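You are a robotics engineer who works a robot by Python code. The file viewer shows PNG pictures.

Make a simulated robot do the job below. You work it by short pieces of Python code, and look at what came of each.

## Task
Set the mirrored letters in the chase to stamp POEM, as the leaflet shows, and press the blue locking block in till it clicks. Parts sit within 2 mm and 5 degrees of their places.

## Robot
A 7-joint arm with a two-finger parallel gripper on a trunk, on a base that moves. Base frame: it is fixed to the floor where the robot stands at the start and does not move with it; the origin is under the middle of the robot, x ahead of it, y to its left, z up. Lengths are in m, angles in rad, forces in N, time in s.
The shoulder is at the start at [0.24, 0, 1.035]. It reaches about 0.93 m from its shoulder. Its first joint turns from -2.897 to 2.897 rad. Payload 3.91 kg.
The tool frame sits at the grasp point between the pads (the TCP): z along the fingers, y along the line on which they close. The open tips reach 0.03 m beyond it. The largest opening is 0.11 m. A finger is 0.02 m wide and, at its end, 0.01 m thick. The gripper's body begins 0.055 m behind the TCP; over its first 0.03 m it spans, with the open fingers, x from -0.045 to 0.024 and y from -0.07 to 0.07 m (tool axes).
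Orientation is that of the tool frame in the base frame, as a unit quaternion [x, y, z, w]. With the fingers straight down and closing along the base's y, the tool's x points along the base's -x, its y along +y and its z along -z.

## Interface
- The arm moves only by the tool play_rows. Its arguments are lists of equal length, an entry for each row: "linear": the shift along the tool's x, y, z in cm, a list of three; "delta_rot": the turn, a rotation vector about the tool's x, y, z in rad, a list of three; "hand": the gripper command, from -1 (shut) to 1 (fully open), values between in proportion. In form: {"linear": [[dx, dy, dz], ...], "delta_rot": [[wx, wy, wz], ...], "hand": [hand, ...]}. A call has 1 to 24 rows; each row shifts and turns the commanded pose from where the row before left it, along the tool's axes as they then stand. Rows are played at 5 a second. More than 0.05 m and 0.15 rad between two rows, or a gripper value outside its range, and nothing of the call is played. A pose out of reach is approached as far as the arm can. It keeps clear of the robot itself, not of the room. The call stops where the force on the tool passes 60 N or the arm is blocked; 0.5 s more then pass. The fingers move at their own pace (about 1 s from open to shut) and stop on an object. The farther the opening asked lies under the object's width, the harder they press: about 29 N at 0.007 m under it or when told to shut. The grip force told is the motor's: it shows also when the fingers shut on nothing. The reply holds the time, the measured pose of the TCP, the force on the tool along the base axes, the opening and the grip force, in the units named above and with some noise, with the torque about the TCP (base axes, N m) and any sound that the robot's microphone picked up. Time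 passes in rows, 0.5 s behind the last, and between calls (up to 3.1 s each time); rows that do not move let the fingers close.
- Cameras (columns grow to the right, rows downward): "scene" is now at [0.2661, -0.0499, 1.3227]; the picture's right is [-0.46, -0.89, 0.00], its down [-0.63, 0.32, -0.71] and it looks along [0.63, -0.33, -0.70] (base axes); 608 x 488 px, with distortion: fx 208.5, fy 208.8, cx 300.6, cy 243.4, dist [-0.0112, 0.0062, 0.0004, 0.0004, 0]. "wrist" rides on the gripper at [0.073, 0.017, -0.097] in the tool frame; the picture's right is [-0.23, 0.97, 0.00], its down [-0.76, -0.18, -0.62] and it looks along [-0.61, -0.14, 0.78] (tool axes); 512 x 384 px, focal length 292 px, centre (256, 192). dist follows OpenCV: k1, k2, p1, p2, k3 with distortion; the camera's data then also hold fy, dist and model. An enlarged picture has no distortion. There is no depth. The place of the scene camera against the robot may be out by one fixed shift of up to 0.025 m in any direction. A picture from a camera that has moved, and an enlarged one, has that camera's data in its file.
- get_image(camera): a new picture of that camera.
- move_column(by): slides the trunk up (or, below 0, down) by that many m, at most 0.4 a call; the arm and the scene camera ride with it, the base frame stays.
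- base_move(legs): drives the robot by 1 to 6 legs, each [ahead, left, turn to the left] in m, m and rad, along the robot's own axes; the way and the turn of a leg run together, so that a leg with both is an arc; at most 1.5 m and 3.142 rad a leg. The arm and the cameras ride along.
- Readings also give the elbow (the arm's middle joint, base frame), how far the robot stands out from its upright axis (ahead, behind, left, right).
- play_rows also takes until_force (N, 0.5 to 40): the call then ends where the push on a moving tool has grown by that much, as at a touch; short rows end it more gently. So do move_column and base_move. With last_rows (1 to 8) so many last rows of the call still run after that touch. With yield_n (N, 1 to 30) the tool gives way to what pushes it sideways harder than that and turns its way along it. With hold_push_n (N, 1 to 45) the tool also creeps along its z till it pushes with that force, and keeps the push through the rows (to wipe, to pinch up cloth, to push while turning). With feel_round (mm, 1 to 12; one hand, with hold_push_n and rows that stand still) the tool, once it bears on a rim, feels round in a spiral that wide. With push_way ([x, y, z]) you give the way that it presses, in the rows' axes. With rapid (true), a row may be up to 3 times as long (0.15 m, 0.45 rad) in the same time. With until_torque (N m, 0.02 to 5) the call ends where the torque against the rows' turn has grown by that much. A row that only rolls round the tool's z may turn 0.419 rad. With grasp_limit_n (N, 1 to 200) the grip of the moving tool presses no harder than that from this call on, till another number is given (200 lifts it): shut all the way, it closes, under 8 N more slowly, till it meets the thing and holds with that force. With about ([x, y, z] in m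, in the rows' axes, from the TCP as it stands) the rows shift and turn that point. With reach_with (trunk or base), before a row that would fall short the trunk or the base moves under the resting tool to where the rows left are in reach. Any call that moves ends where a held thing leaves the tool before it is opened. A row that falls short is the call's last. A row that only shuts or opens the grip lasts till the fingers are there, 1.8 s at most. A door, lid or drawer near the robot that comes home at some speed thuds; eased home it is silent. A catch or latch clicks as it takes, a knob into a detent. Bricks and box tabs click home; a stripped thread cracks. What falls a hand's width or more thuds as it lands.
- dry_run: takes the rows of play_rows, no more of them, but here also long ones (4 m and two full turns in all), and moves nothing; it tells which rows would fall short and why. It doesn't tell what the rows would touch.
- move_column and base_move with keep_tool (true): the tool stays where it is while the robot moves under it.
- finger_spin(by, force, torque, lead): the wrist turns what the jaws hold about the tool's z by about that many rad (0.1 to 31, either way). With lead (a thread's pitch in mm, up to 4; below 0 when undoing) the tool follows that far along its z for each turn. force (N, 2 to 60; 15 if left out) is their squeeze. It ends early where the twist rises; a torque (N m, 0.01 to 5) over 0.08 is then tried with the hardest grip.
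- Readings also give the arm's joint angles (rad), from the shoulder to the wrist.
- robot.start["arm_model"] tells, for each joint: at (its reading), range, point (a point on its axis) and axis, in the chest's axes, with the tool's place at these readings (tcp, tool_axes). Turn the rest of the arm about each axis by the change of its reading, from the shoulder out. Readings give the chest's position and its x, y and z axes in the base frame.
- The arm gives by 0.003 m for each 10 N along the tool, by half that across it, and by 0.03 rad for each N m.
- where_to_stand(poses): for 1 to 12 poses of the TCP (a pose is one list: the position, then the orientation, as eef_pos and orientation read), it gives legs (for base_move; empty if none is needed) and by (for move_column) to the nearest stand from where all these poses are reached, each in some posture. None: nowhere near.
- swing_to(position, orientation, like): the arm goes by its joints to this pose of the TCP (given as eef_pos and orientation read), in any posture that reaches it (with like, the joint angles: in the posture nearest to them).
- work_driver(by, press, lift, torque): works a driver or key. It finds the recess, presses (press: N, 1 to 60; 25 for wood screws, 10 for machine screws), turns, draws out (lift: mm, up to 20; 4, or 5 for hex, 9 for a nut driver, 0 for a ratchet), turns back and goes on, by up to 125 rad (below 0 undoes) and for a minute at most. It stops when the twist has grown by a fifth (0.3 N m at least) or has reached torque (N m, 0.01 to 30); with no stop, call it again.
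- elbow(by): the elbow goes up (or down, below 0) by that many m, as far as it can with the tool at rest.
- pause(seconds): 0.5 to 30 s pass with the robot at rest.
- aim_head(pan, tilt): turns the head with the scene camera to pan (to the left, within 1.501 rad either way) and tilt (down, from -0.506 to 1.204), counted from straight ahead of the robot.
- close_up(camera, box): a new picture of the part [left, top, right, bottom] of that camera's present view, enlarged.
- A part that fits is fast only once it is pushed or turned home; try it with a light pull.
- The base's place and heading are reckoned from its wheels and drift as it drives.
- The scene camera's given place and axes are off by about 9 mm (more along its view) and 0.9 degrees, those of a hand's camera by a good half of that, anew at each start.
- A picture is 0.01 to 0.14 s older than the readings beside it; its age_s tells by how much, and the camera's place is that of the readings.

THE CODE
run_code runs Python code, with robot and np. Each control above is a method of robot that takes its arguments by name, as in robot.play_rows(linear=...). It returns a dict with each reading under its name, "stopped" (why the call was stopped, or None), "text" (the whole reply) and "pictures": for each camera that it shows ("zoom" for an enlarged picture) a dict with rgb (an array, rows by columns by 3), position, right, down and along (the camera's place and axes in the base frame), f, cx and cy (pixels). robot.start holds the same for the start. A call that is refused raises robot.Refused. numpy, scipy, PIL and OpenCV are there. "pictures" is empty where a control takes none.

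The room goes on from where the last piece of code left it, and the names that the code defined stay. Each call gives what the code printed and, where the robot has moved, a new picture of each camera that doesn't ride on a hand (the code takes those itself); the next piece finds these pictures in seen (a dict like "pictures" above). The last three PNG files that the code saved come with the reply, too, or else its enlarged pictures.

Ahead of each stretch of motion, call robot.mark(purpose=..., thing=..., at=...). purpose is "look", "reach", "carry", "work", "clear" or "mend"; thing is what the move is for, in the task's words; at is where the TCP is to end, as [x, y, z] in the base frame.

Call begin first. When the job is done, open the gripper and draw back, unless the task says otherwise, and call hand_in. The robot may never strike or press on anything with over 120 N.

Request:
begin()

```text
The code runs in /workdir/runs/start0.
clock: 0.0
eef_pos: [0.5139, 0.0106, 1.1146]
orientation: [0.0, 1.0, 0.0, 0.0]
wrist_force: [-0.2, 0.5, -0.4]
ft_torque: [0.01, 0.0, 0.0]
opening: 0.11
grip_force: 0.2
joint angles: [1.155, 1.881, -0.817, 2.178, -0.84, 1.939, -1.854]
elbow: [0.3988, -0.2985, 1.1697]
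trunk travel left (down, up): [-0.55, 0.132]
robot x, y, heading: [0.0005, -0.001, -0.001]
stands out: [0.56, 0.34, 0.34, 0.362]
chest position: [0.1391, -0.0, 1.0346]
chest axes: [[1.0, 0.0, 0.0], [0.0, 1.0, 0.0], [0.0, 0.0, 1.0]]
head pan, tilt: [-0.48, 0.782]
at 0 s; pictures: scene
```

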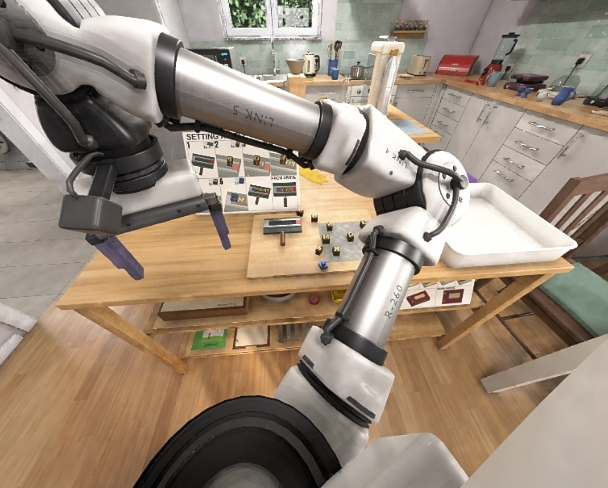

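```python
from PIL import Image
print(robot.start.keys())
print(robot.start["arm_model"])
def save(p,name,scale=1):
    im=Image.fromarray(np.asarray(p['rgb']).astype(np.uint8))
    if scale!=1: im=im.resize((int(im.width*scale),int(im.height*scale)),Image.LANCZOS)
    im.save(name)
def info(p): return {k:(v if k!='rgb' else v.shape) for k,v in p.items()}
r=robot.close_up(camera='scene',box=[180,120,310,225]); z1=r['pictures']['zoom']; save(z1,'a.png'); print(info(z1))
r=robot.close_up(camera='scene',box=[245,195,375,285]); z2=r['pictures']['zoom']; save(z2,'b.png'); print(info(z2))
r=robot.get_image(camera='wrist'); w=r['pictures']['wrist']; save(w,'c.png'); print(info(w)); print(r['text'])
print(info(robot.start['pictures']['scene']))
```

```text
dict_keys(['stopped', 'text', 'clock', 'eef_pos', 'orientation', 'wrist_force', 'ft_torque', 'opening', 'grip_force', 'joint angles', 'elbow', 'trunk travel left (down, up)', 'robot x, y, heading', 'stands out', 'chest position', 'chest axes', 'head pan, tilt', 'pictures', 'arm_model'])
{'at': [1.15611, 1.88181, -0.81699, 2.17747, -0.83968, 1.93993, -1.85337], 'range': [[-2.86234, 2.86234], [-1.15192, 2.16421], [-2.56563, 2.56563], [0.03491, 2.56563], [-2.86234, 2.86234], [-2.00713, 2.00713], [-3.00197, 3.00197]], 'point': [[0.1, 0.0, 0.1], [0.1, 0.0, 0.0], [0.1414, -0.0941, 0.033], [0.2586, -0.2966, 0.1332], [0.3115, -0.2089, 0.1967], [0.3751, 0.0104, 0.285], [0.3752, 0.0104, 0.215]], 'axis': [[0.0, 0.0, -1.0], [-0.9153, -0.4029, 0.0], [0.3835, -0.8714, 0.306], [-0.7163, -0.0715, 0.6941], [0.2602, 0.8956, 0.3608], [-0.9603, 0.2791, -0.0004], [0.0004, 0.0, -1.0]], 'slides': [False, False, False, False, False, False, False], 'tcp': [0.3752, 0.0104, 0.08], 'tool_axes': [[-1.0, 0.0002, -0.0004], [0.0002, 1.0, 0.0], [0.0004, 0.0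, -1.0]]}
{'position': array([ 0.2661, -0.0499,  1.3227]), 'right': array([-0.4612, -0.8873,  0.    ]), 'down': array([-0.6252,  0.3249, -0.7096]), 'along': array([ 0.6296, -0.3273, -0.7046]), 'f': 960.0, 'cx': 561.7, 'cy': 570.9, 'age_s': 0.033, 'rgb': (486, 608, 3)}
{'position': array([ 0.2661, -0.0499,  1.3227]), 'right': array([-0.4612, -0.8873,  0.    ]), 'down': array([-0.6252,  0.3249, -0.7096]), 'along': array([ 0.6296, -0.3273, -0.7046]), 'f': 973.3, 'cx': 259.9, 'cy': 258.9, 'age_s': 0.033, 'rgb': (486, 608, 3)}
{'position': array([0.4417, 0.0274, 1.2124]), 'right': array([ 0.2258,  0.9742, -0.0012]), 'down': array([ 0.7625, -0.176 ,  0.6227]), 'along': array([ 0.6064, -0.1414, -0.7825]), 'f': 291.9, 'cx': 256.0, 'cy': 192.0, 'age_s': 0.046, 'rgb': (384, 512, 3)}
taken
{'position': array([ 0.2661, -0.0499,  1.3227]), 'right': array([-0.4612, -0.8873,  0.    ]), 'down': array([-0.6252,  0.3249, -0.7096]), 'along': array([ 0.6296, -0.3273, -0.7046]), 'f': 208.5, 'cx': 300.6, 'cy': 243.4, 'fy': 208.8, 'dist': array([-0.0112,  0.0062,  0.0004,  0.0004,  0.    ]), 'model': 'radial', 'age_s': 0.033, 'rgb': (488, 608, 3)}
at 0 s; pictures: a.png, b.png, c.png
```

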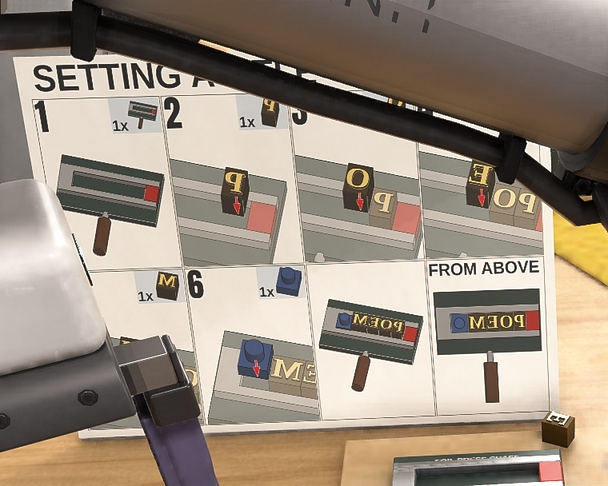

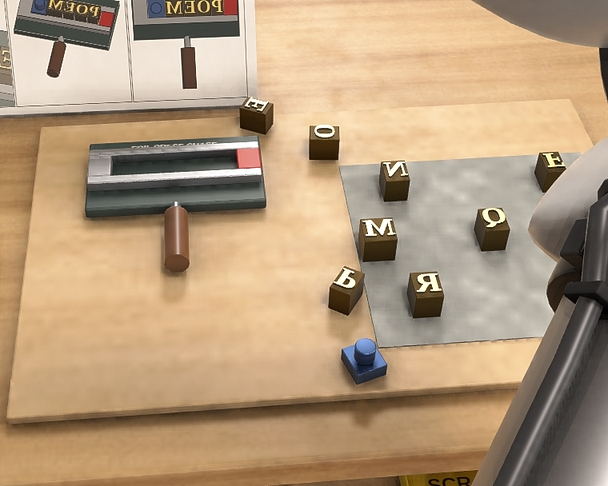

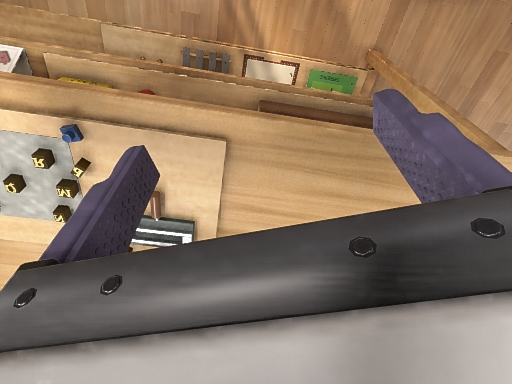

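```python
r=robot.close_up(camera='scene',box=[245,165,305,215]); z=r['pictures']['zoom']; save(z,'a.png',1.5); print(info(z))
r=robot.close_up(camera='scene',box=[290,200,375,275]); z3=r['pictures']['zoom']; save(z3,'b.png',1.7); print(info(z3))
r=robot.close_up(camera='scene',box=[255,205,320,255]); z4=r['pictures']['zoom']; save(z4,'c.png',1.7); print(info(z4))
```

```text
{'position': array([ 0.2661, -0.0499,  1.3227]), 'right': array([-0.4612, -0.8873,  0.    ]), 'down': array([-0.6252,  0.3249, -0.7096]), 'along': array([ 0.6296, -0.3273, -0.7046]), 'f': 2024.0, 'cx': 553.4, 'cy': 762.1, 'age_s': 0.033, 'rgb': (486, 608, 3)}
{'position': array([ 0.2661, -0.0499,  1.3227]), 'right': array([-0.4612, -0.8873,  0.    ]), 'down': array([-0.6252,  0.3249, -0.7096]), 'along': array([ 0.6296, -0.3273, -0.7046]), 'f': 1353.0, 'cx': 96.4, 'cy': 281.4, 'age_s': 0.033, 'rgb': (486, 608, 3)}
{'position': array([ 0.2661, -0.0499,  1.3227]), 'right': array([-0.4612, -0.8873,  0.    ]), 'down': array([-0.6252,  0.3249, -0.7096]), 'along': array([ 0.6296, -0.3273, -0.7046]), 'f': 1947.8, 'cx': 426.4, 'cy': 368.2, 'age_s': 0.033, 'rgb': (486, 608, 3)}
at 0 s; pictures: a.png, b.png, c.png
```

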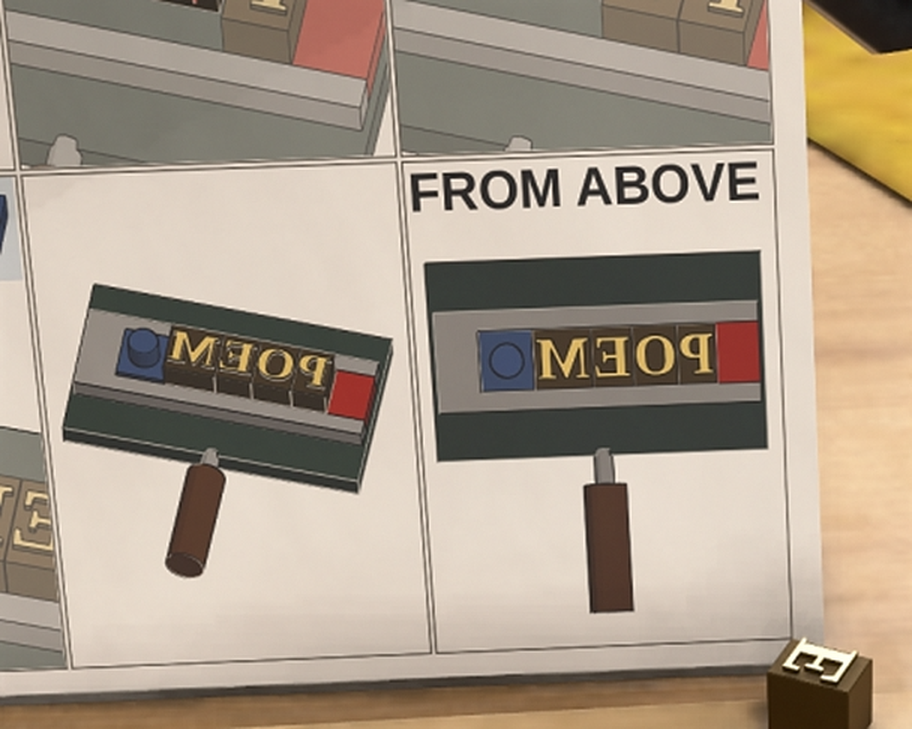

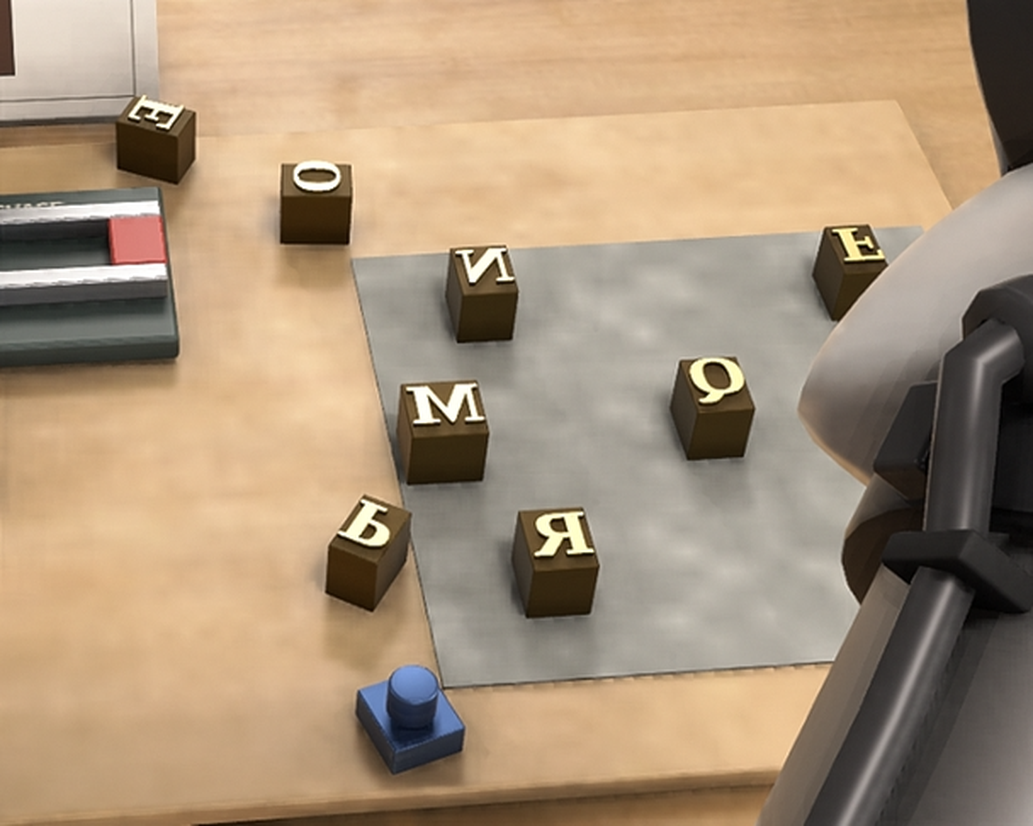

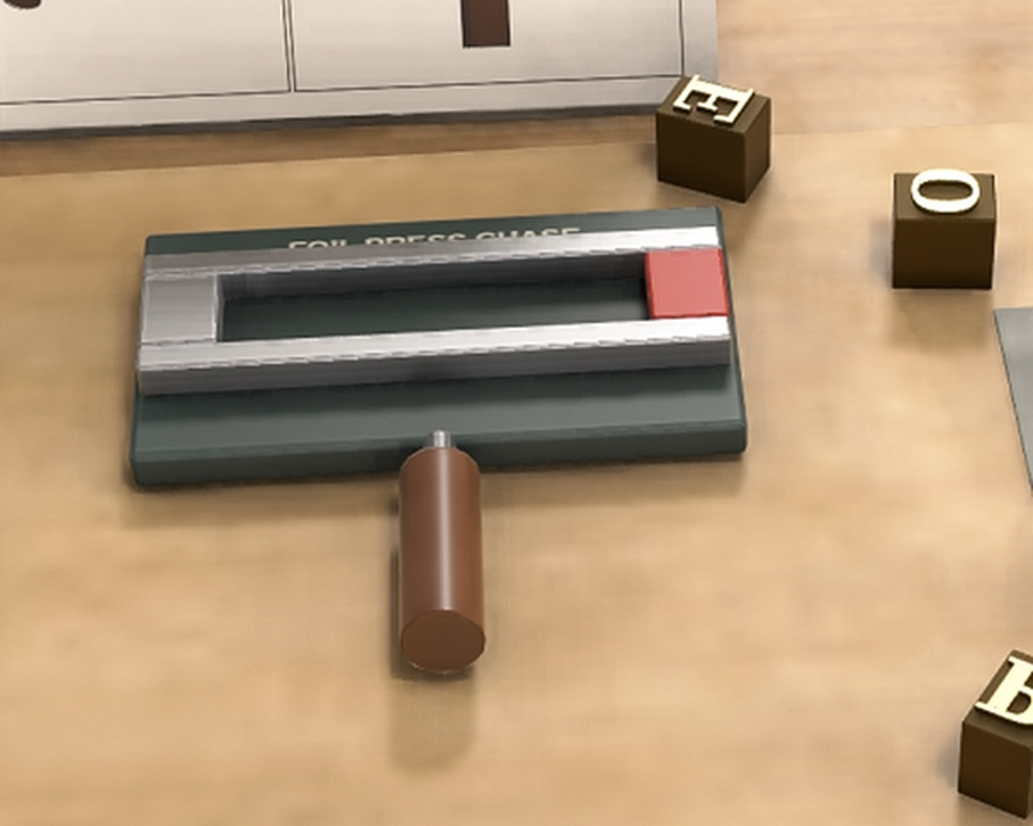

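```python
r=robot.close_up(camera='wrist',box=[0,110,130,230]); wz1=r['pictures']['zoom']; save(wz1,'a.png',2); print(info(wz1))
r=robot.close_up(camera='wrist',box=[120,170,240,260]); wz2=r['pictures']['zoom']; save(wz2,'b.png',2); print(info(wz2))
r=robot.close_up(camera='scene',box=[180,122,300,185]); z=r['pictures']['zoom']; save(z,'c.png',2); print(info(z))
```

```text
{'position': array([0.4417, 0.0274, 1.2124]), 'right': array([ 0.2258,  0.9742, -0.0012]), 'down': array([ 0.7625, -0.176 ,  0.6227]), 'along': array([ 0.6064, -0.1414, -0.7825]), 'f': 934.1, 'cx': 819.2, 'cy': 262.4, 'age_s': 0.046, 'rgb': (384, 512, 3)}
{'position': array([0.4417, 0.0274, 1.2124]), 'right': array([ 0.2258,  0.9742, -0.0012]), 'down': array([ 0.7625, -0.176 ,  0.6227]), 'along': array([ 0.6064, -0.1414, -0.7825]), 'f': 1245.4, 'cx': 580.3, 'cy': 93.9, 'age_s': 0.046, 'rgb': (384, 512, 3)}
{'position': array([ 0.2661, -0.0499,  1.3227]), 'right': array([-0.4612, -0.8873,  0.    ]), 'down': array([-0.6252,  0.3249, -0.7096]), 'along': array([ 0.6296, -0.3273, -0.7046]), 'f': 1050.3, 'cx': 611.2, 'cy': 697.3, 'age_s': 0.033, 'rgb': (486, 608, 3)}
at 0 s; pictures: a.png, b.png, c.png
```

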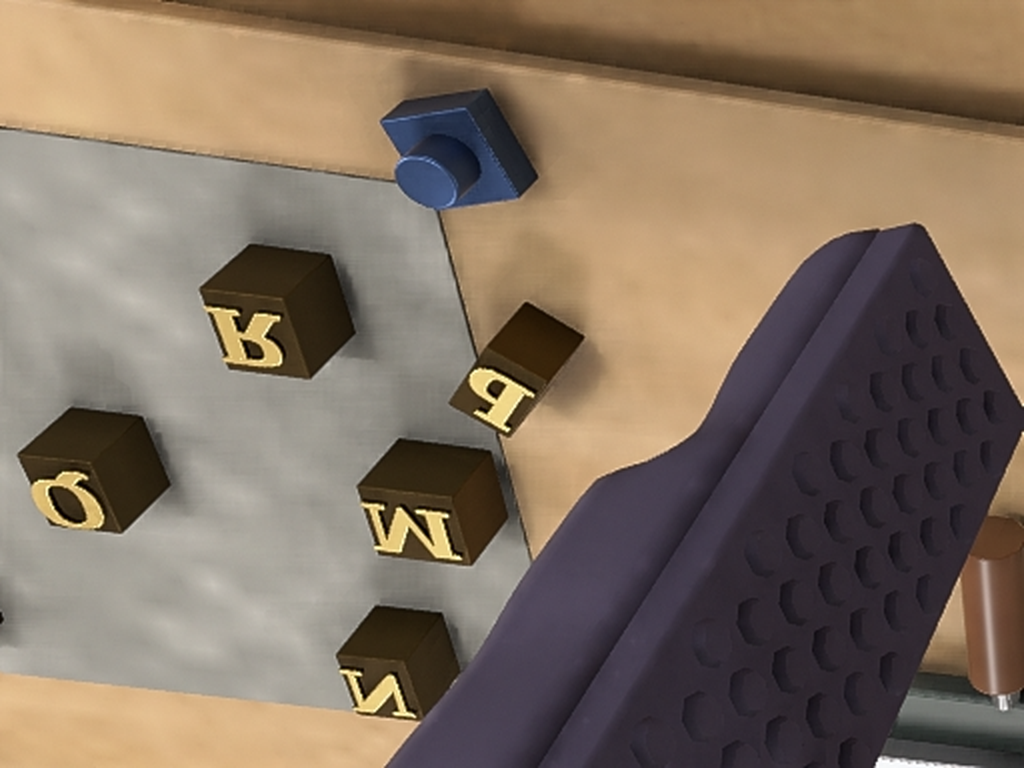

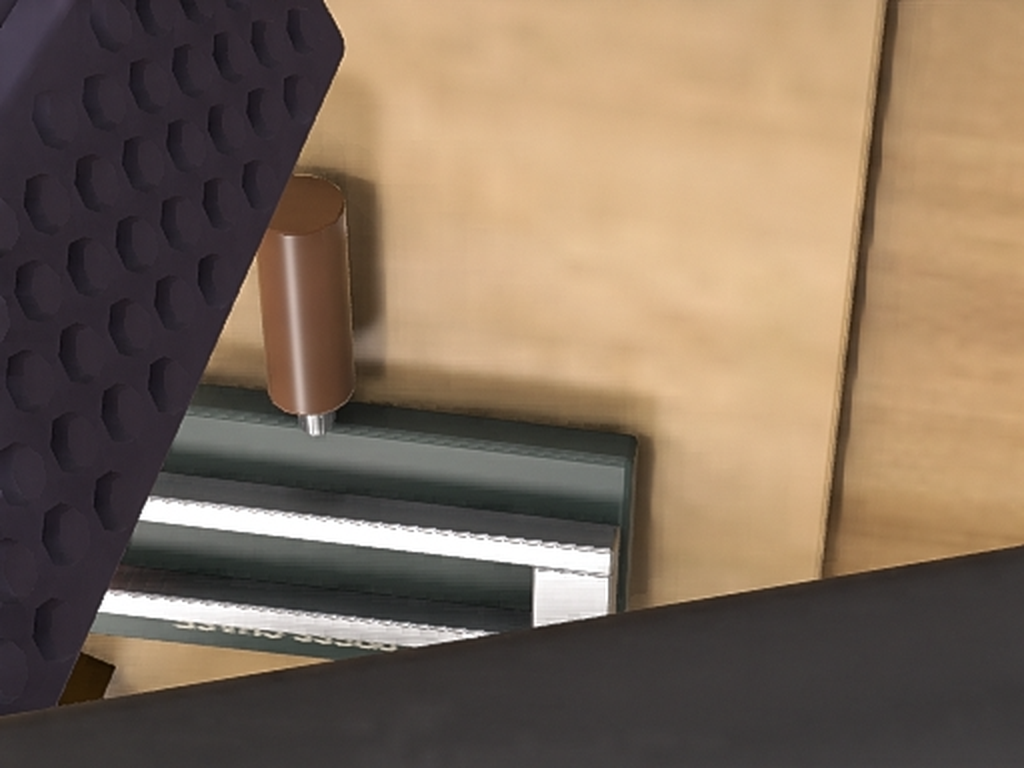

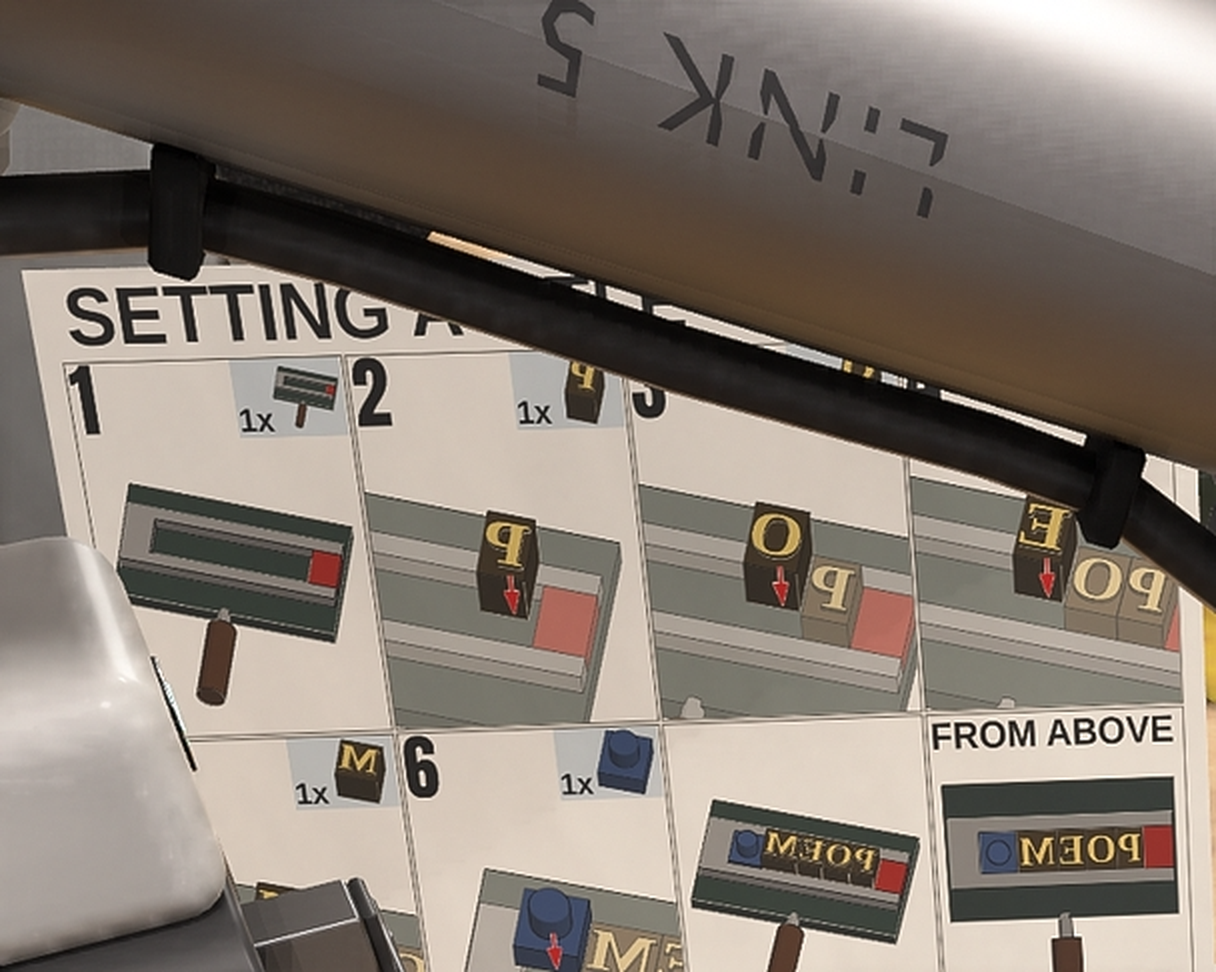

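```python
from scipy.spatial.transform import Rotation as Rot
import cv2
np.set_printoptions(precision=4,suppress=True,linewidth=150)
def ray(p,u,v,s=1):
    u=(u+0.5)/s-0.5; v=(v+0.5)/s-0.5
    d=np.array(p['along'])+np.array(p['right'])*(u-p['cx'])/p['f']+np.array(p['down'])*(v-p['cy'])/p['f']
    return np.array(p['position']),d/np.linalg.norm(d)
def tri(rays):
    A=np.zeros((3,3));b=np.zeros(3)
    for o,d in rays:
        M=np.eye(3)-np.outer(d,d);A+=M;b+=M@o
    x=np.linalg.solve(A,b)
    return x,[round(float(np.linalg.norm((np.eye(3)-np.outer(d,d))@(x-o))),4) for o,d in rays]
def onz(p,u,v,z,s=1):
    o,d=ray(p,u,v,s); return o+d*(z-o[2])/d[2]
pairs={'knob':((413,682),(420,180)),'Rtnl':((526,568),(289,299)),'Rtnr':((599,567),(201,288)),'Rtfl':((518,508),(306,378)),'Rbnl':((527,616),(331,254)),'Rbnr':((592,614),(249,244)),
'Ptfl':((366,496),(508,437)),'Ptfr':((411,511),(450,403)),'Pbnl':((326,590),(584,337)),'Pbnr':((373,610),(526,302))}
for k,(a,b) in pairs.items(): print(k,tri([ray(z3,*a,1.7),ray(wz1,*b,2)]))
print('chase nl bottom',tri([ray(z4,135,487,1.7),ray(wz2,637,436,2)]))
print('slot nl top',tri([ray(z4,217,341,1.7),ray(wz2,534,568,2)]))
```

```text
knob (array([ 0.5771, -0.2823,  0.853 ]), [0.0104, 0.0104])
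Rtnl (array([ 0.5985, -0.3329,  0.8506]), [0.0108, 0.0108])
Rtnr (array([ 0.5926, -0.354 ,  0.8468]), [0.0103, 0.0103])
Rtfl (array([ 0.6191, -0.3442,  0.8501]), [0.0109, 0.0109])
Rbnl (array([ 0.5989, -0.3361,  0.8286]), [0.0109, 0.0109])
Rbnr (array([ 0.5923, -0.3542,  0.8272]), [0.0105, 0.0105])
Ptfl (array([ 0.6478, -0.3118,  0.8448]), [0.0106, 0.0106])
Ptfr (array([ 0.6352, -0.3189,  0.8461]), [0.011, 0.011])
Pbnl (array([ 0.6337, -0.2904,  0.8286]), [0.011, 0.011])
Pbnr (array([ 0.6216, -0.2989,  0.8279]), [0.0109, 0.0109])
chase nl bottom (array([ 0.7947, -0.177 ,  0.8262]), [0.0111, 0.0111])
slot nl top (array([ 0.8183, -0.2075,  0.8381]), [0.0113, 0.0113])
at 0 s; pictures: none, as the robot has not moved
```

```python
r=robot.close_up(camera='scene',box=[85,195,245,295]); zf=r['pictures']['zoom']; save(zf,'a.png',2); print(info(zf)); print(r.keys())
r=robot.close_up(camera='wrist',box=[90,130,200,230]); wf1=r['pictures']['zoom']; save(wf1,'b.png',2); print(info(wf1))
r=robot.close_up(camera='wrist',box=[350,70,470,180]); wf2=r['pictures']['zoom']; save(wf2,'c.png',2); print(info(wf2))
for i in range(4):
    r=robot.get_image(camera='wrist'); print(r['pictures']['wrist']['position'],r['pictures']['wrist']['along'],r['pictures']['wrist']['age_s'])
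print(robot.start['eef_pos'],robot.start['orientation'])
for k,(u,v) in {'slotL_near':(217,341),'slotL_far':(219,274),'slotR_near':(651,320),'slotR_far':(646,251)}.items(): print(k,onz(z4,u,v,0.84,1.7))
for k,(u,v) in {'E':(156,112),'O':(316,177),'M':(442,406),'P':(370,524),'knob':(413,682)}.items(): print(k,onz(z3,u,v,0.85,1.7))
```

```text
{'position': array([ 0.2661, -0.0499,  1.3227]), 'right': array([-0.4612, -0.8873,  0.    ]), 'down': array([-0.6252,  0.3249, -0.7096]), 'along': array([ 0.6296, -0.3273, -0.7046]), 'f': 786.2, 'cx': 817.9, 'cy': 237.4, 'age_s': 0.033, 'rgb': (486, 608, 3)}
dict_keys(['stopped', 'text', '3.77 times; it has an f, cx and cy of its own', 'pictures'])
{'position': array([0.4417, 0.0274, 1.2124]), 'right': array([ 0.2258,  0.9742, -0.0012]), 'down': array([ 0.7625, -0.176 ,  0.6227]), 'along': array([ 0.6064, -0.1414, -0.7825]), 'f': 1120.9, 'cx': 682.2, 'cy': 238.1, 'age_s': 0.046, 'rgb': (384, 512, 3)}
{'position': array([0.4417, 0.0274, 1.2124]), 'right': array([ 0.2258,  0.9742, -0.0012]), 'down': array([ 0.7625, -0.176 ,  0.6227]), 'along': array([ 0.6064, -0.1414, -0.7825]), 'f': 1019.0, 'cx': -281.6, 'cy': 425.9, 'age_s': 0.046, 'rgb': (384, 512, 3)}
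[0.4417 0.0274 1.2124] [ 0.6064 -0.1414 -0.7825] 0.046
[0.4417 0.0274 1.2124] [ 0.6064 -0.1414 -0.7825] 0.046
[0.4417 0.0274 1.2124] [ 0.6064 -0.1414 -0.7825] 0.046
[0.4417 0.0274 1.2124] [ 0.6064 -0.1414 -0.7825] 0.046
[0.5139, 0.0106, 1.1146] [0.0, 1.0, 0.0, 0.0]
slotL_near [ 0.8319 -0.2143  0.84  ]
slotL_far [ 0.8543 -0.2235  0.84  ]
slotR_near [ 0.7932 -0.3048  0.84  ]
slotR_far [ 0.8163 -0.3151  0.84  ]
E [ 0.8503 -0.3503  0.85  ]
O [ 0.7927 -0.3811  0.85  ]
M [ 0.6775 -0.3581  0.85  ]
P [ 0.645  -0.3132  0.85  ]
knob [ 0.5892 -0.293   0.85  ]
at 0 s; pictures: a.png, b.png, c.png
```

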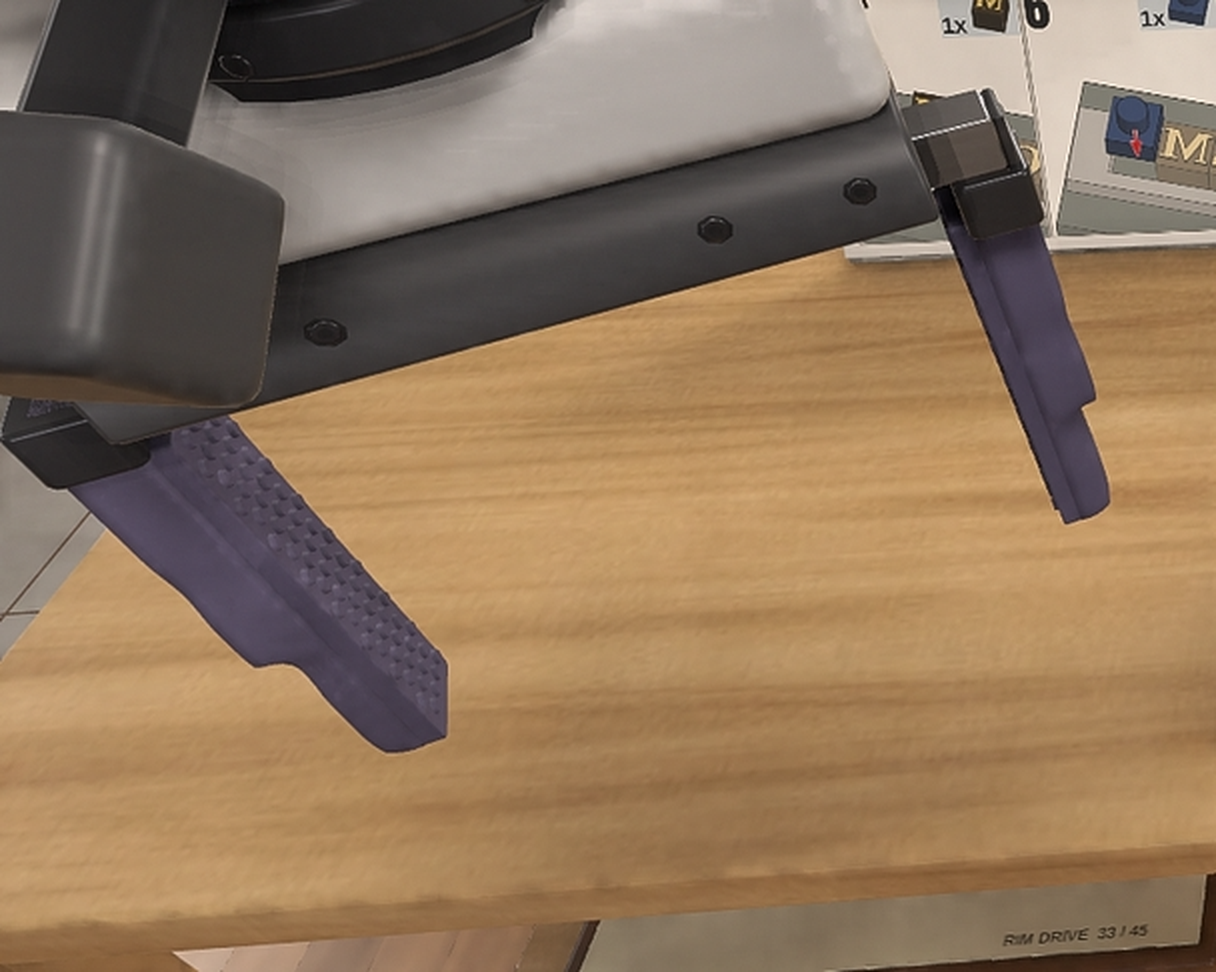

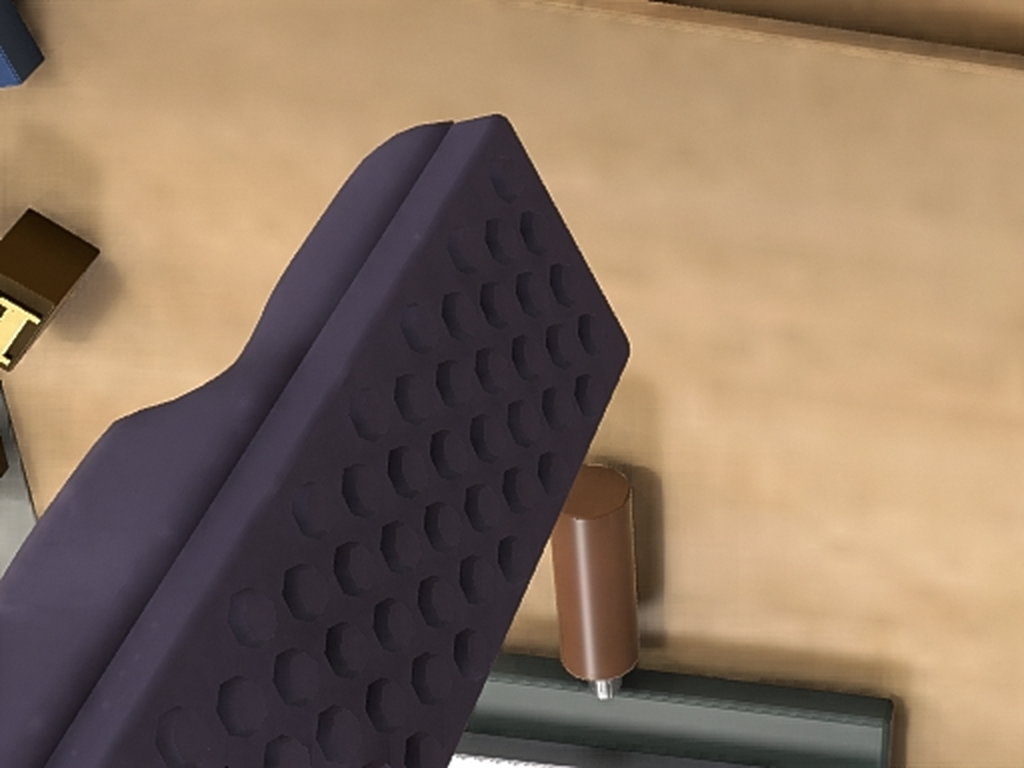

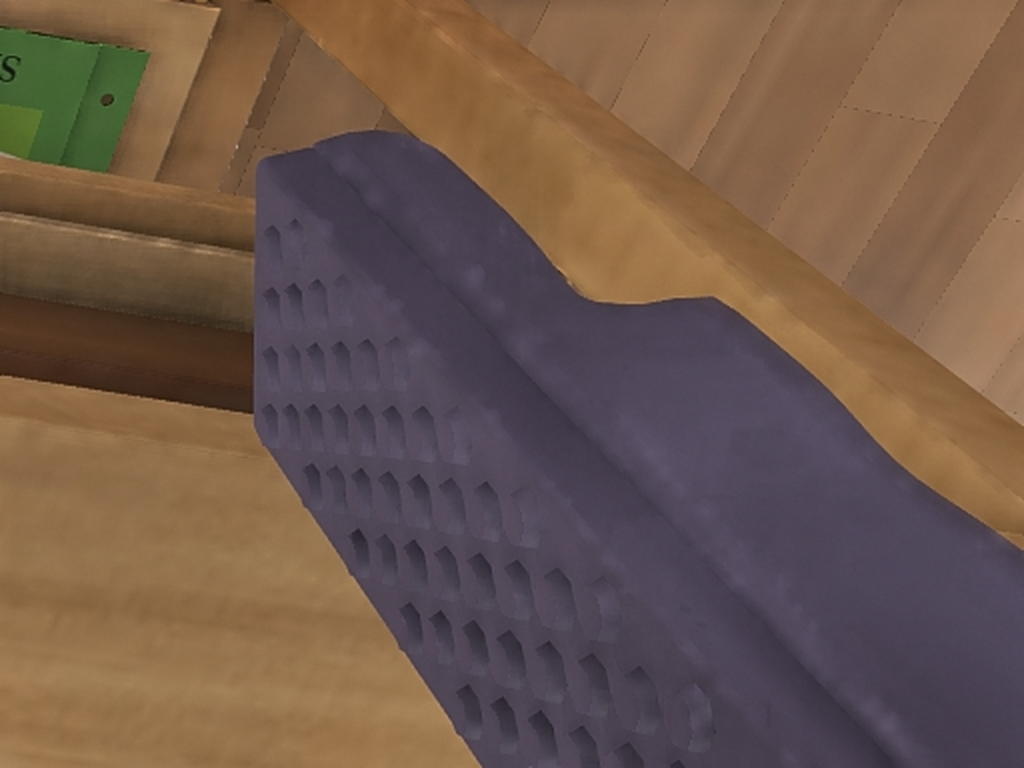

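```python
def proj(p,X,s=1):
    d=np.asarray(X)-np.array(p['position'])
    z=d@np.array(p['along'])
    u=p['cx']+p['f']*(d@np.array(p['right']))/z; v=p['cy']+p['f']*(d@np.array(p['down']))/z
    return np.stack([(u+.5)*s-.5,(v+.5)*s-.5],-1)
T0=np.array(robot.start['eef_pos']); R0=Rot.from_quat(robot.start['orientation']).as_matrix()
for sy,pp in((-1,wf1),(1,wf2)):
    for sx in (1,-1):
        X=T0+R0@np.array([.01*sx,.055*sy,.03]); print(sy,sx,proj(pp,X,2),proj(zf,X,2))
for pp,uv in ((wf1,(503,113)),(wf1,(631,351)),(wf2,(258,160)),(wf2,(255,432))):
    print(R0.T@(onz(pp,*uv,T0[2]-.03,2)-T0))
def Rdown(psi):
    x=np.array([np.cos(psi),np.sin(psi),0]); z=np.array([0,0,-1.]); return np.stack([x,np.cross(z,x),z],1)
def quat(psi): return Rot.from_matrix(Rdown(psi)).as_quat().tolist()
d=np.radians
poses=[[.64,-.31,.865]+quat(d(224)),[.80,-.30,.87]+quat(d(67)),[.79,-.38,.865]+quat(d(157)),[.85,-.35,.865]+quat(d(-48)),[.677,-.358,.865]+quat(d(67)),[.585,-.29,.865]+quat(d(97)),[.83,-.22,.87]+quat(d(67)),[.85,-.35,.93]+quat(d(-48))]
r=robot.where_to_stand(poses=poses); print(r['text'])
```

```text
-1 1 [519.7277 180.8221] [1065.7169  585.2299]
-1 -1 [647.0649 416.9181] [1043.4216  521.1206]
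1 1 [229.1585 253.5184] [443.5307 800.31  ]
1 -1 [226.389 518.953] [445.2946 719.0373]
[ 0.0149 -0.0537  0.03  ]
[-0.0044 -0.0537  0.03  ]
[0.0159 0.0567 0.03  ]
[-0.0035  0.0569  0.03  ]
legs: [[0.15, -0.075, 0.0]]
by: 0.0
at 0 s; pictures: scene
```

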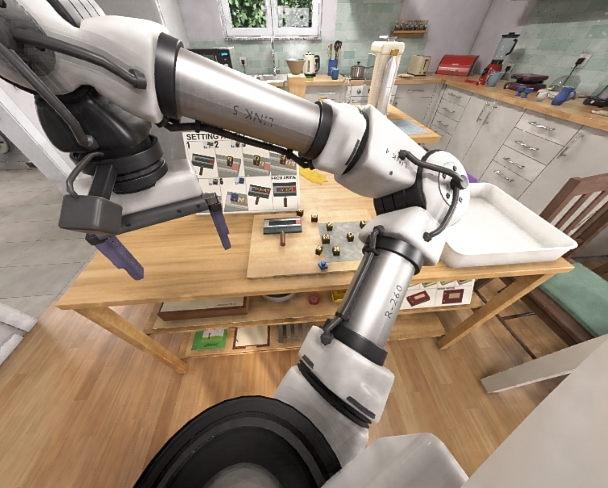

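```python
sc=robot.start['pictures']['scene']
for uv in ((57,304),(250,291),(570,266)): print('table edge',onz(sc,*uv,0.815))
for uv in ((182,372),(440,348)): print('leg foot',onz(sc,*uv,0.0))
for uv in ((247,277),(254,217),(362,211)): print('board',onz(sc,*uv,0.825))
for uv in ((197,214),(300,209)): print('leaflet foot',onz(sc,*uv,0.82))
AM=robot.start['arm_model']
q_at=np.array(AM['at']); QR=np.array(AM['range']); PT=np.array(AM['point']); AX=np.array(AM['axis']); AX/=np.linalg.norm(AX,axis=1)[:,None]
TA=np.array(AM['tool_axes']).T; TC=np.array(AM['tcp'])
def fk(q,full=False):
    R=np.eye(3); t=np.zeros(3); pts=[]; axs=[]
    for i in range(7):
        pts.append(R@PT[i]+t); axs.append(R@AX[i])
        Ri=Rot.from_rotvec(AX[i]*(q[i]-q_at[i])).as_matrix()
        t=t+R@(PT[i]-Ri@PT[i]); R=R@Ri
    if full: return R@TC+t,R@TA,np.array(pts),np.array(axs)
    return R@TC+t,R@TA
def ik(q,p,R,chest,n=60):
    q=q.copy()
    for _ in range(n):
        t,Rt,pts,axs=fk(q,True)
        e=np.r_[p-chest-t,Rot.from_matrix(R@Rt.T).as_rotvec()]
        if np.linalg.norm(e)<1e-5: break
        J=np.vstack([np.cross(axs,t-pts).T,axs.T])
        q=q+J.T@np.linalg.solve(J@J.T+1e-4*np.eye(6),e*min(1,.1/np.linalg.norm(e)))
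    return q,np.linalg.norm(e)
def simpath(q,way,chest):
    for (a,pa),(b,pb) in zip(way[:-1],way[1:]):
        for s in np.linspace(0,1,25)[1:]:
            q,e=ik(q,np.array(a)*(1-s)+np.array(b)*s,Rdown(d(pa*(1-s)+pb*s)),chest)
        print(b,pb,q,round(e,4),'elbow',fk(q,True)[2][3]+chest, 'LIM' if np.any((q<QR[:,0])|(q>QR[:,1])) else '')
    return q
for sh in ([0,0,0],[.10,-.05,0],[.15,-.075,0]):
    ch=np.array(robot.start['chest position'])+sh
    print(sh)
    way=[(T0+sh,180),([.635,-.305,.87],224),([.80,-.30,.87],67),([.785,-.375,.865],157),([.80,-.28,.87],67),([.845,-.345,.865],-48),([.81,-.26,.87],67),([.67,-.35,.865],67),([.58,-.285,.865],97),([.82,-.22,.87],67)]
    simpath(q_at,way,ch)
```

```text
table edge [0.8161 0.3981 0.815 ]
table edge [ 0.6169 -0.072   0.815 ]
table edge [ 0.244  -0.9844  0.815 ]
leg foot [0.8524 0.3876 0.    ]
leg foot [ 0.2756 -0.9947  0.    ]
board [ 0.6595 -0.0784  0.825 ]
board [ 0.9234 -0.1876  0.825 ]
board [ 0.761  -0.5851  0.825 ]
leaflet foot [1.0535 0.0065 0.82  ]
leaflet foot [ 0.8942 -0.3736  0.82  ]
[0, 0, 0]
[0.635, -0.305, 0.87] 224 [ 1.49    1.2823 -1.2224  1.8056 -1.7896  1.9656 -3.6888] 0.0 elbow [ 0.3003 -0.3448  0.9438] LIM
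[0.8, -0.3, 0.87] 67 [ 0.9702  1.2809 -0.9717  1.1813 -2.1062  1.973  -1.16  ] 0.0 elbow [ 0.4613 -0.2729  0.9508] 
[0.785, -0.375, 0.865] 157 [ 1.0594  1.3983 -1.1329  1.0172 -1.9596  1.8392 -2.8738] 0.0 elbow [ 0.4418 -0.2959  0.9876] 
[0.8, -0.28, 0.87] 67 [ 0.9628  1.2645 -0.973   1.2336 -2.1009  1.9897 -1.1088] 0.0 elbow [ 0.4625 -0.2701  0.945 ] 
[0.845, -0.345, 0.865] -48 [ 0.7561  1.3455 -0.725   0.7274 -2.3911  1.8949  0.5656] 0.0 elbow [ 0.5147 -0.2279  0.98  ] 
[0.81, -0.26, 0.87] 67 [ 0.9256  1.2643 -0.9713  1.2313 -2.1029  1.9899 -1.0747] 0.0 elbow [ 0.4724 -0.2616  0.945 ] 
[0.67, -0.35, 0.865] 67 [ 1.313   1.1327 -0.9743  1.5829 -2.0796  2.1105 -1.1797] 0.0 elbow [ 0.3525 -0.316   0.8999] LIM
[0.58, -0.285, 0.865] 97 [ 1.5204  1.0223 -1.0486  2.0092 -1.9459  2.2229 -1.4823] 0.0 elbow [ 0.2855 -0.3145  0.8619] LIM
[0.82, -0.22, 0.87] 67 [ 0.8744  1.2547 -0.9741  1.2651 -2.0973  1.9997 -0.9937] 0.0 elbow [ 0.4849 -0.2486  0.9416] 
[0.1, -0.05, 0]
[0.635, -0.305, 0.87] 224 [ 1.6893  1.129  -1.1895  2.1894 -1.7513  2.1201 -3.5469] 0.0 elbow [ 0.3324 -0.3826  0.8926] LIM
[0.8, -0.3, 0.87] 67 [ 1.1463  1.0625 -0.9255  1.7095 -2.1011  2.1991 -0.9554] 0.0 elbow [ 0.4985 -0.3345  0.878 ] LIM
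[0.785, -0.375, 0.865] 157 [ 1.3307  1.2308 -1.1158  1.5971 -1.9345  2.0077 -2.6346] 0.0 elbow [ 0.4518 -0.3772  0.9292] LIM
[0.8, -0.28, 0.87] 67 [ 1.1276  1.0515 -0.9311  1.7462 -2.09    2.2105 -0.9017] 0.0 elbow [ 0.5031 -0.3297  0.8742] LIM
[0.845, -0.345, 0.865] -48 [ 0.9073  1.0041 -0.5928  1.4459 -2.4912  2.2492  0.7228] 0.0 elbow [ 0.5513 -0.2896  0.866 ] LIM
[0.81, -0.26, 0.87] 67 [ 1.0847  1.0536 -0.933   1.7442 -2.0884  2.2083 -0.8582] 0.0 elbow [ 0.5152 -0.3227  0.8749] LIM
[0.67, -0.35, 0.865] 67 [ 1.4849  0.9328 -0.9368  2.0012 -2.0576  2.32   -1.0635] 0.0 elbow [ 0.3932 -0.3481  0.837 ] LIM
[0.58, -0.285, 0.865] 97 [ 1.6776  0.8225 -1.0062  2.3634 -1.8806  2.434  -1.3775] 0.0 elbow [ 0.3392 -0.3283  0.8035] LIM
[0.82, -0.22, 0.87] 67 [ 1.0165  1.0498 -0.9403  1.7659 -2.0777  2.2121 -0.7648] 0.0 elbow [ 0.5331 -0.3094  0.8735] LIM
[0.15, -0.075, 0]
[0.635, -0.305, 0.87] 224 [ 1.7782  1.0322 -1.1636  2.3612 -1.7208  2.219  -3.4908] 0.0 elbow [ 0.3556 -0.3911  0.862 ] LIM
[0.8, -0.3, 0.87] 67 [ 1.2087  0.9635 -0.9106  1.922  -2.0803  2.3041 -0.8692] 0.0 elbow [ 0.5242 -0.3532  0.8469] LIM
[0.785, -0.375, 0.865] 157 [ 1.4337  1.1487 -1.1056  1.8185 -1.9199  2.0913 -2.5506] 0.0 elbow [ 0.4661 -0.4025  0.9016] LIM
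[0.8, -0.28, 0.87] 67 [ 1.1853  0.954  -0.9176  1.9554 -2.0662  2.314  -0.8106] 0.0 elbow [ 0.5301 -0.3481  0.8439] LIM
[0.845, -0.345, 0.865] -48 [ 0.9474  0.8835 -0.5648  1.6889 -2.4992  2.3793  0.7686] 0.0 elbow [ 0.5779 -0.3053  0.8292] LIM
[0.81, -0.26, 0.87] 67 [ 1.1378  0.9568 -0.9203  1.9534 -2.064   2.3109 -0.7614] 0.0 elbow [ 0.5432 -0.3415  0.8447] LIM
[0.67, -0.35, 0.865] 67 [ 1.5619  0.8354 -0.9188  2.1828 -2.0287  2.4247 -1.0186] 0.0 elbow [ 0.4196 -0.3561  0.809 ] LIM
[0.58, -0.285, 0.865] 97 [ 1.7477  0.7158 -0.9704  2.524  -1.8144  2.5498 -1.3271] 0.0 elbow [ 0.3735 -0.3275  0.776 ] LIM
[0.82, -0.22, 0.87] 67 [ 1.0632  0.9591 -0.9343  1.9716 -2.046   2.308  -0.6547] 0.0 elbow [ 0.563  -0.3294  0.8451] LIM
at 0 s; pictures: none, as the robot has not moved
```

```python
def rows_between(p0,R0_,poses):
    lin=[];rot=[];p=np.array(p0,float);R=R0_.copy()
    for pp,RR in poses:
        pp=np.array(pp,float)
        lin.append((R.T@(pp-p)*100).tolist()); rot.append(Rot.from_matrix(R.T@RR).as_rotvec().tolist()); p=pp;R=RR
    return lin,rot
seq=[([.60,-.17,1.03],135),([.635,-.305,.91],44),([.635,-.305,.865],44),([.72,-.30,.92],-35),([.79,-.29,.91],-113),([.79,-.29,.875],-113),([.79,-.29,.91],-113),([.785,-.375,.91],-23),([.785,-.375,.865],-23),([.785,-.375,.91],-23),([.80,-.275,.91],67),([.80,-.275,.875],67),([.80,-.275,.91],67),([.85,-.35,.92],-48),([.85,-.35,.865],-48),([.85,-.35,.92],-48),([.81,-.26,.91],67),([.67,-.35,.865],67),([.82,-.23,.91],67),([.58,-.285,.865],97),([.83,-.21,.91],67)]
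lin,rot=rows_between(T0,R0,[(p,Rdown(d(a))) for p,a in seq])
try:
    r=robot.dry_run(linear=lin,delta_rot=rot,hand=[0]*len(lin)); print(r['text'])
except Exception as e: print(e)
# leaflet lean
def plane_n(p,a,b,s): 
    n=np.cross(ray(p,*a,s)[1],ray(p,*b,s)[1]); return n/np.linalg.norm(n)
N=np.array([plane_n(z,a,b,2) for a,b in (((22,270),(68,535)),((343,355),(398,735)),((625,375),(663,725)),((907,460),(925,712)),((1198,470),(1208,780)))])
print(np.linalg.svd(N)[2][-1],np.linalg.svd(N)[1])
```

```text
every row is in reach
[ 0.4334 -0.1866  0.8817] [2.2067 0.3613 0.0077]
at 0 s; pictures: scene
```

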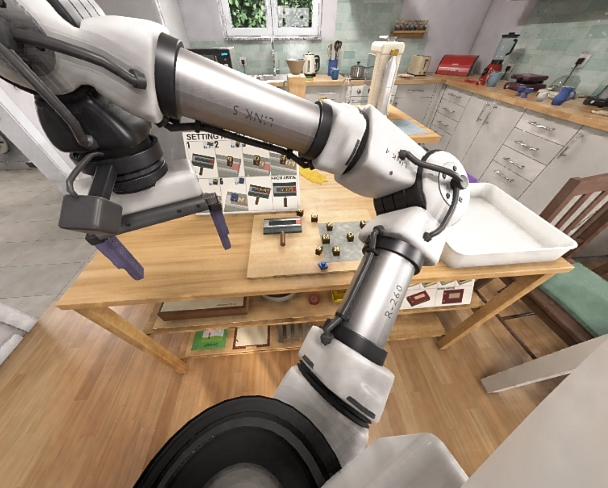

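```python
import pickle
CAM_t=R0.T@(np.array(w['position'])-T0)
CAM_R=R0.T@np.stack([w['right'],w['down'],w['along']],1)
print(CAM_t,CAM_R)
class St: pass
S=St(); S.p=T0.copy(); S.psi=180.; S.R=R0.copy(); S.open=0.11; S.last=robot.start
def h_of(o): return float(np.clip(o/0.055-1,-1,1))
def yaw_of(R): return np.degrees(np.arctan2(R[1,0],R[0,0]))
def rep(r):
    R=Rot.from_quat(r['orientation']).as_matrix()
    print('t',r['clock'],'pos',r['eef_pos'],'err',np.round((np.array(r['eef_pos'])-S.p)*1000,1),'yaw %.2f'%yaw_of(R),'rot err deg',np.round(np.degrees(Rot.from_matrix(R@S.R.T).as_rotvec()),2),'F',r['wrist_force'],'T',r['ft_torque'],'open',r['opening'],r['grip_force'],'stopped',r['stopped'])
    print('  q',r['joint angles'],'elbow',r['elbow'],'chest',r['chest position'])
    if 'sound' in r['text'] or 'click' in r['text'] or 'thud' in r['text']: print(r['text'])
def play(poses,opens,**kw):
    lin,rot=rows_between(S.p,S.R,[(p,Rdown(d(a))) for p,a in poses])
    r=robot.play_rows(linear=lin,delta_rot=rot,hand=[h_of(o) for o in opens],**kw)
    S.p=np.array(poses[-1][0],float); S.psi=poses[-1][1]; S.R=Rdown(d(S.psi)); S.open=opens[-1]; S.last=r
    rep(r); return r
from scipy.interpolate import PchipInterpolator
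def path(way,vmax=0.04,wmax=0.135,n=None):
    # smooth path through way points [(p,psi)], eased at both ends
    P=np.array([np.r_[S.p,S.psi]]+[np.r_[p,a] for p,a in way],float)
    seg=np.maximum(np.linalg.norm(np.diff(P[:,:3],axis=0),axis=1)/vmax,np.abs(d(np.diff(P[:,3])))/wmax)
    s=np.r_[0,np.cumsum(seg)]; f=PchipInterpolator(s,P)
    N=n or max(2,int(np.ceil(s[-1]))+1)
    while True:
        wt=np.ones(N); 
        if N>=4: wt[0]=wt[-1]=0.5
        Q=f(np.r_[0,np.cumsum(wt)]/wt.sum()*s[-1])
        if np.linalg.norm(np.diff(Q[:,:3],axis=0),axis=1).max()<0.049 and np.abs(d(np.diff(Q[:,3]))).max()<0.148: break
        N+=1
    return [(q[:3],q[3]) for q in Q[1:]]
def go(way,opening=None,vmax=0.04,**kw):
    ps=path(way,vmax); o1=S.open if opening is None else opening
    assert len(ps)<=24,len(ps)
    return play(ps,[o1]*len(ps),**kw)
V={}
def snap(name,boxes=()):
    p=robot.get_image(camera='wrist')['pictures']['wrist']
    V[name]=dict(full=p,r=S.last,z=[robot.close_up(camera='wrist',box=list(b))['pictures']['zoom'] for b in boxes])
    return p
V['v0']=dict(full=w,r=robot.start,z=[wz1,wz2,wf1,wf2])
robot.mark(purpose='reach',thing='letter P',at=[0.635,-0.305,0.865])
r=go([([0.64,-0.16,1.05],142)])
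print(r['text'])
p=snap('v1'); save(p,'a.png',2); print(info(p))
```

```text
[ 0.0722  0.0168 -0.0978] [[-0.2258 -0.7625 -0.6064]
 [ 0.9742 -0.176  -0.1414]
 [ 0.0012 -0.6227  0.7825]]
t 1.9 pos [0.6414, -0.1606, 1.0497] err [ 1.4 -0.6 -0.3] yaw 141.93 rot err deg [ 0.11 -0.04 -0.07] F [-0.2, 0.1, 0.7] T [0.01, 0.01, -0.01] open 0.11 0.1 stopped None
  q [1.386, 1.881, -1.21, 1.871, -1.155, 1.803, -1.887] elbow [0.3338, -0.328, 1.1562] chest [0.1408, -0.0005, 1.0357]
clock: 1.9
eef_pos: [0.6414, -0.1606, 1.0497]
orientation: [0.326, 0.945, 0.001, 0.0]
wrist_force: [-0.2, 0.1, 0.7]
ft_torque: [0.01, 0.01, -0.01]
opening: 0.11
grip_force: 0.1
joint angles: [1.386, 1.881, -1.21, 1.871, -1.155, 1.803, -1.887]
elbow: [0.3338, -0.328, 1.1562]
joints allow a turn about the tool's z of: [0.698, -1.047]
trunk travel left (down, up): [-0.55, 0.132]
robot x, y, heading: [0.0005, -0.001, -0.001]
stands out: [0.694, 0.34, 0.34, 0.4]
chest position: [0.1408, -0.0005, 1.0357]
chest axes: [[1.0, 0.0, 0.0], [0.0, 1.0, 0.0], [0.0, 0.0, 1.0]]
head pan, tilt: [-0.48, 0.782]
{'position': array([ 0.5923, -0.1023,  1.148 ]), 'right': array([0.7789, 0.6272, 0.0018]), 'down': array([ 0.4901, -0.6103,  0.6224]), 'along': array([ 0.3914, -0.484 , -0.7827]), 'f': 291.9, 'cx': 256.0, 'cy': 192.0, 'age_s': 0.043, 'rgb': (384, 512, 3)}
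at 2 s; pictures: scene, a.png
```

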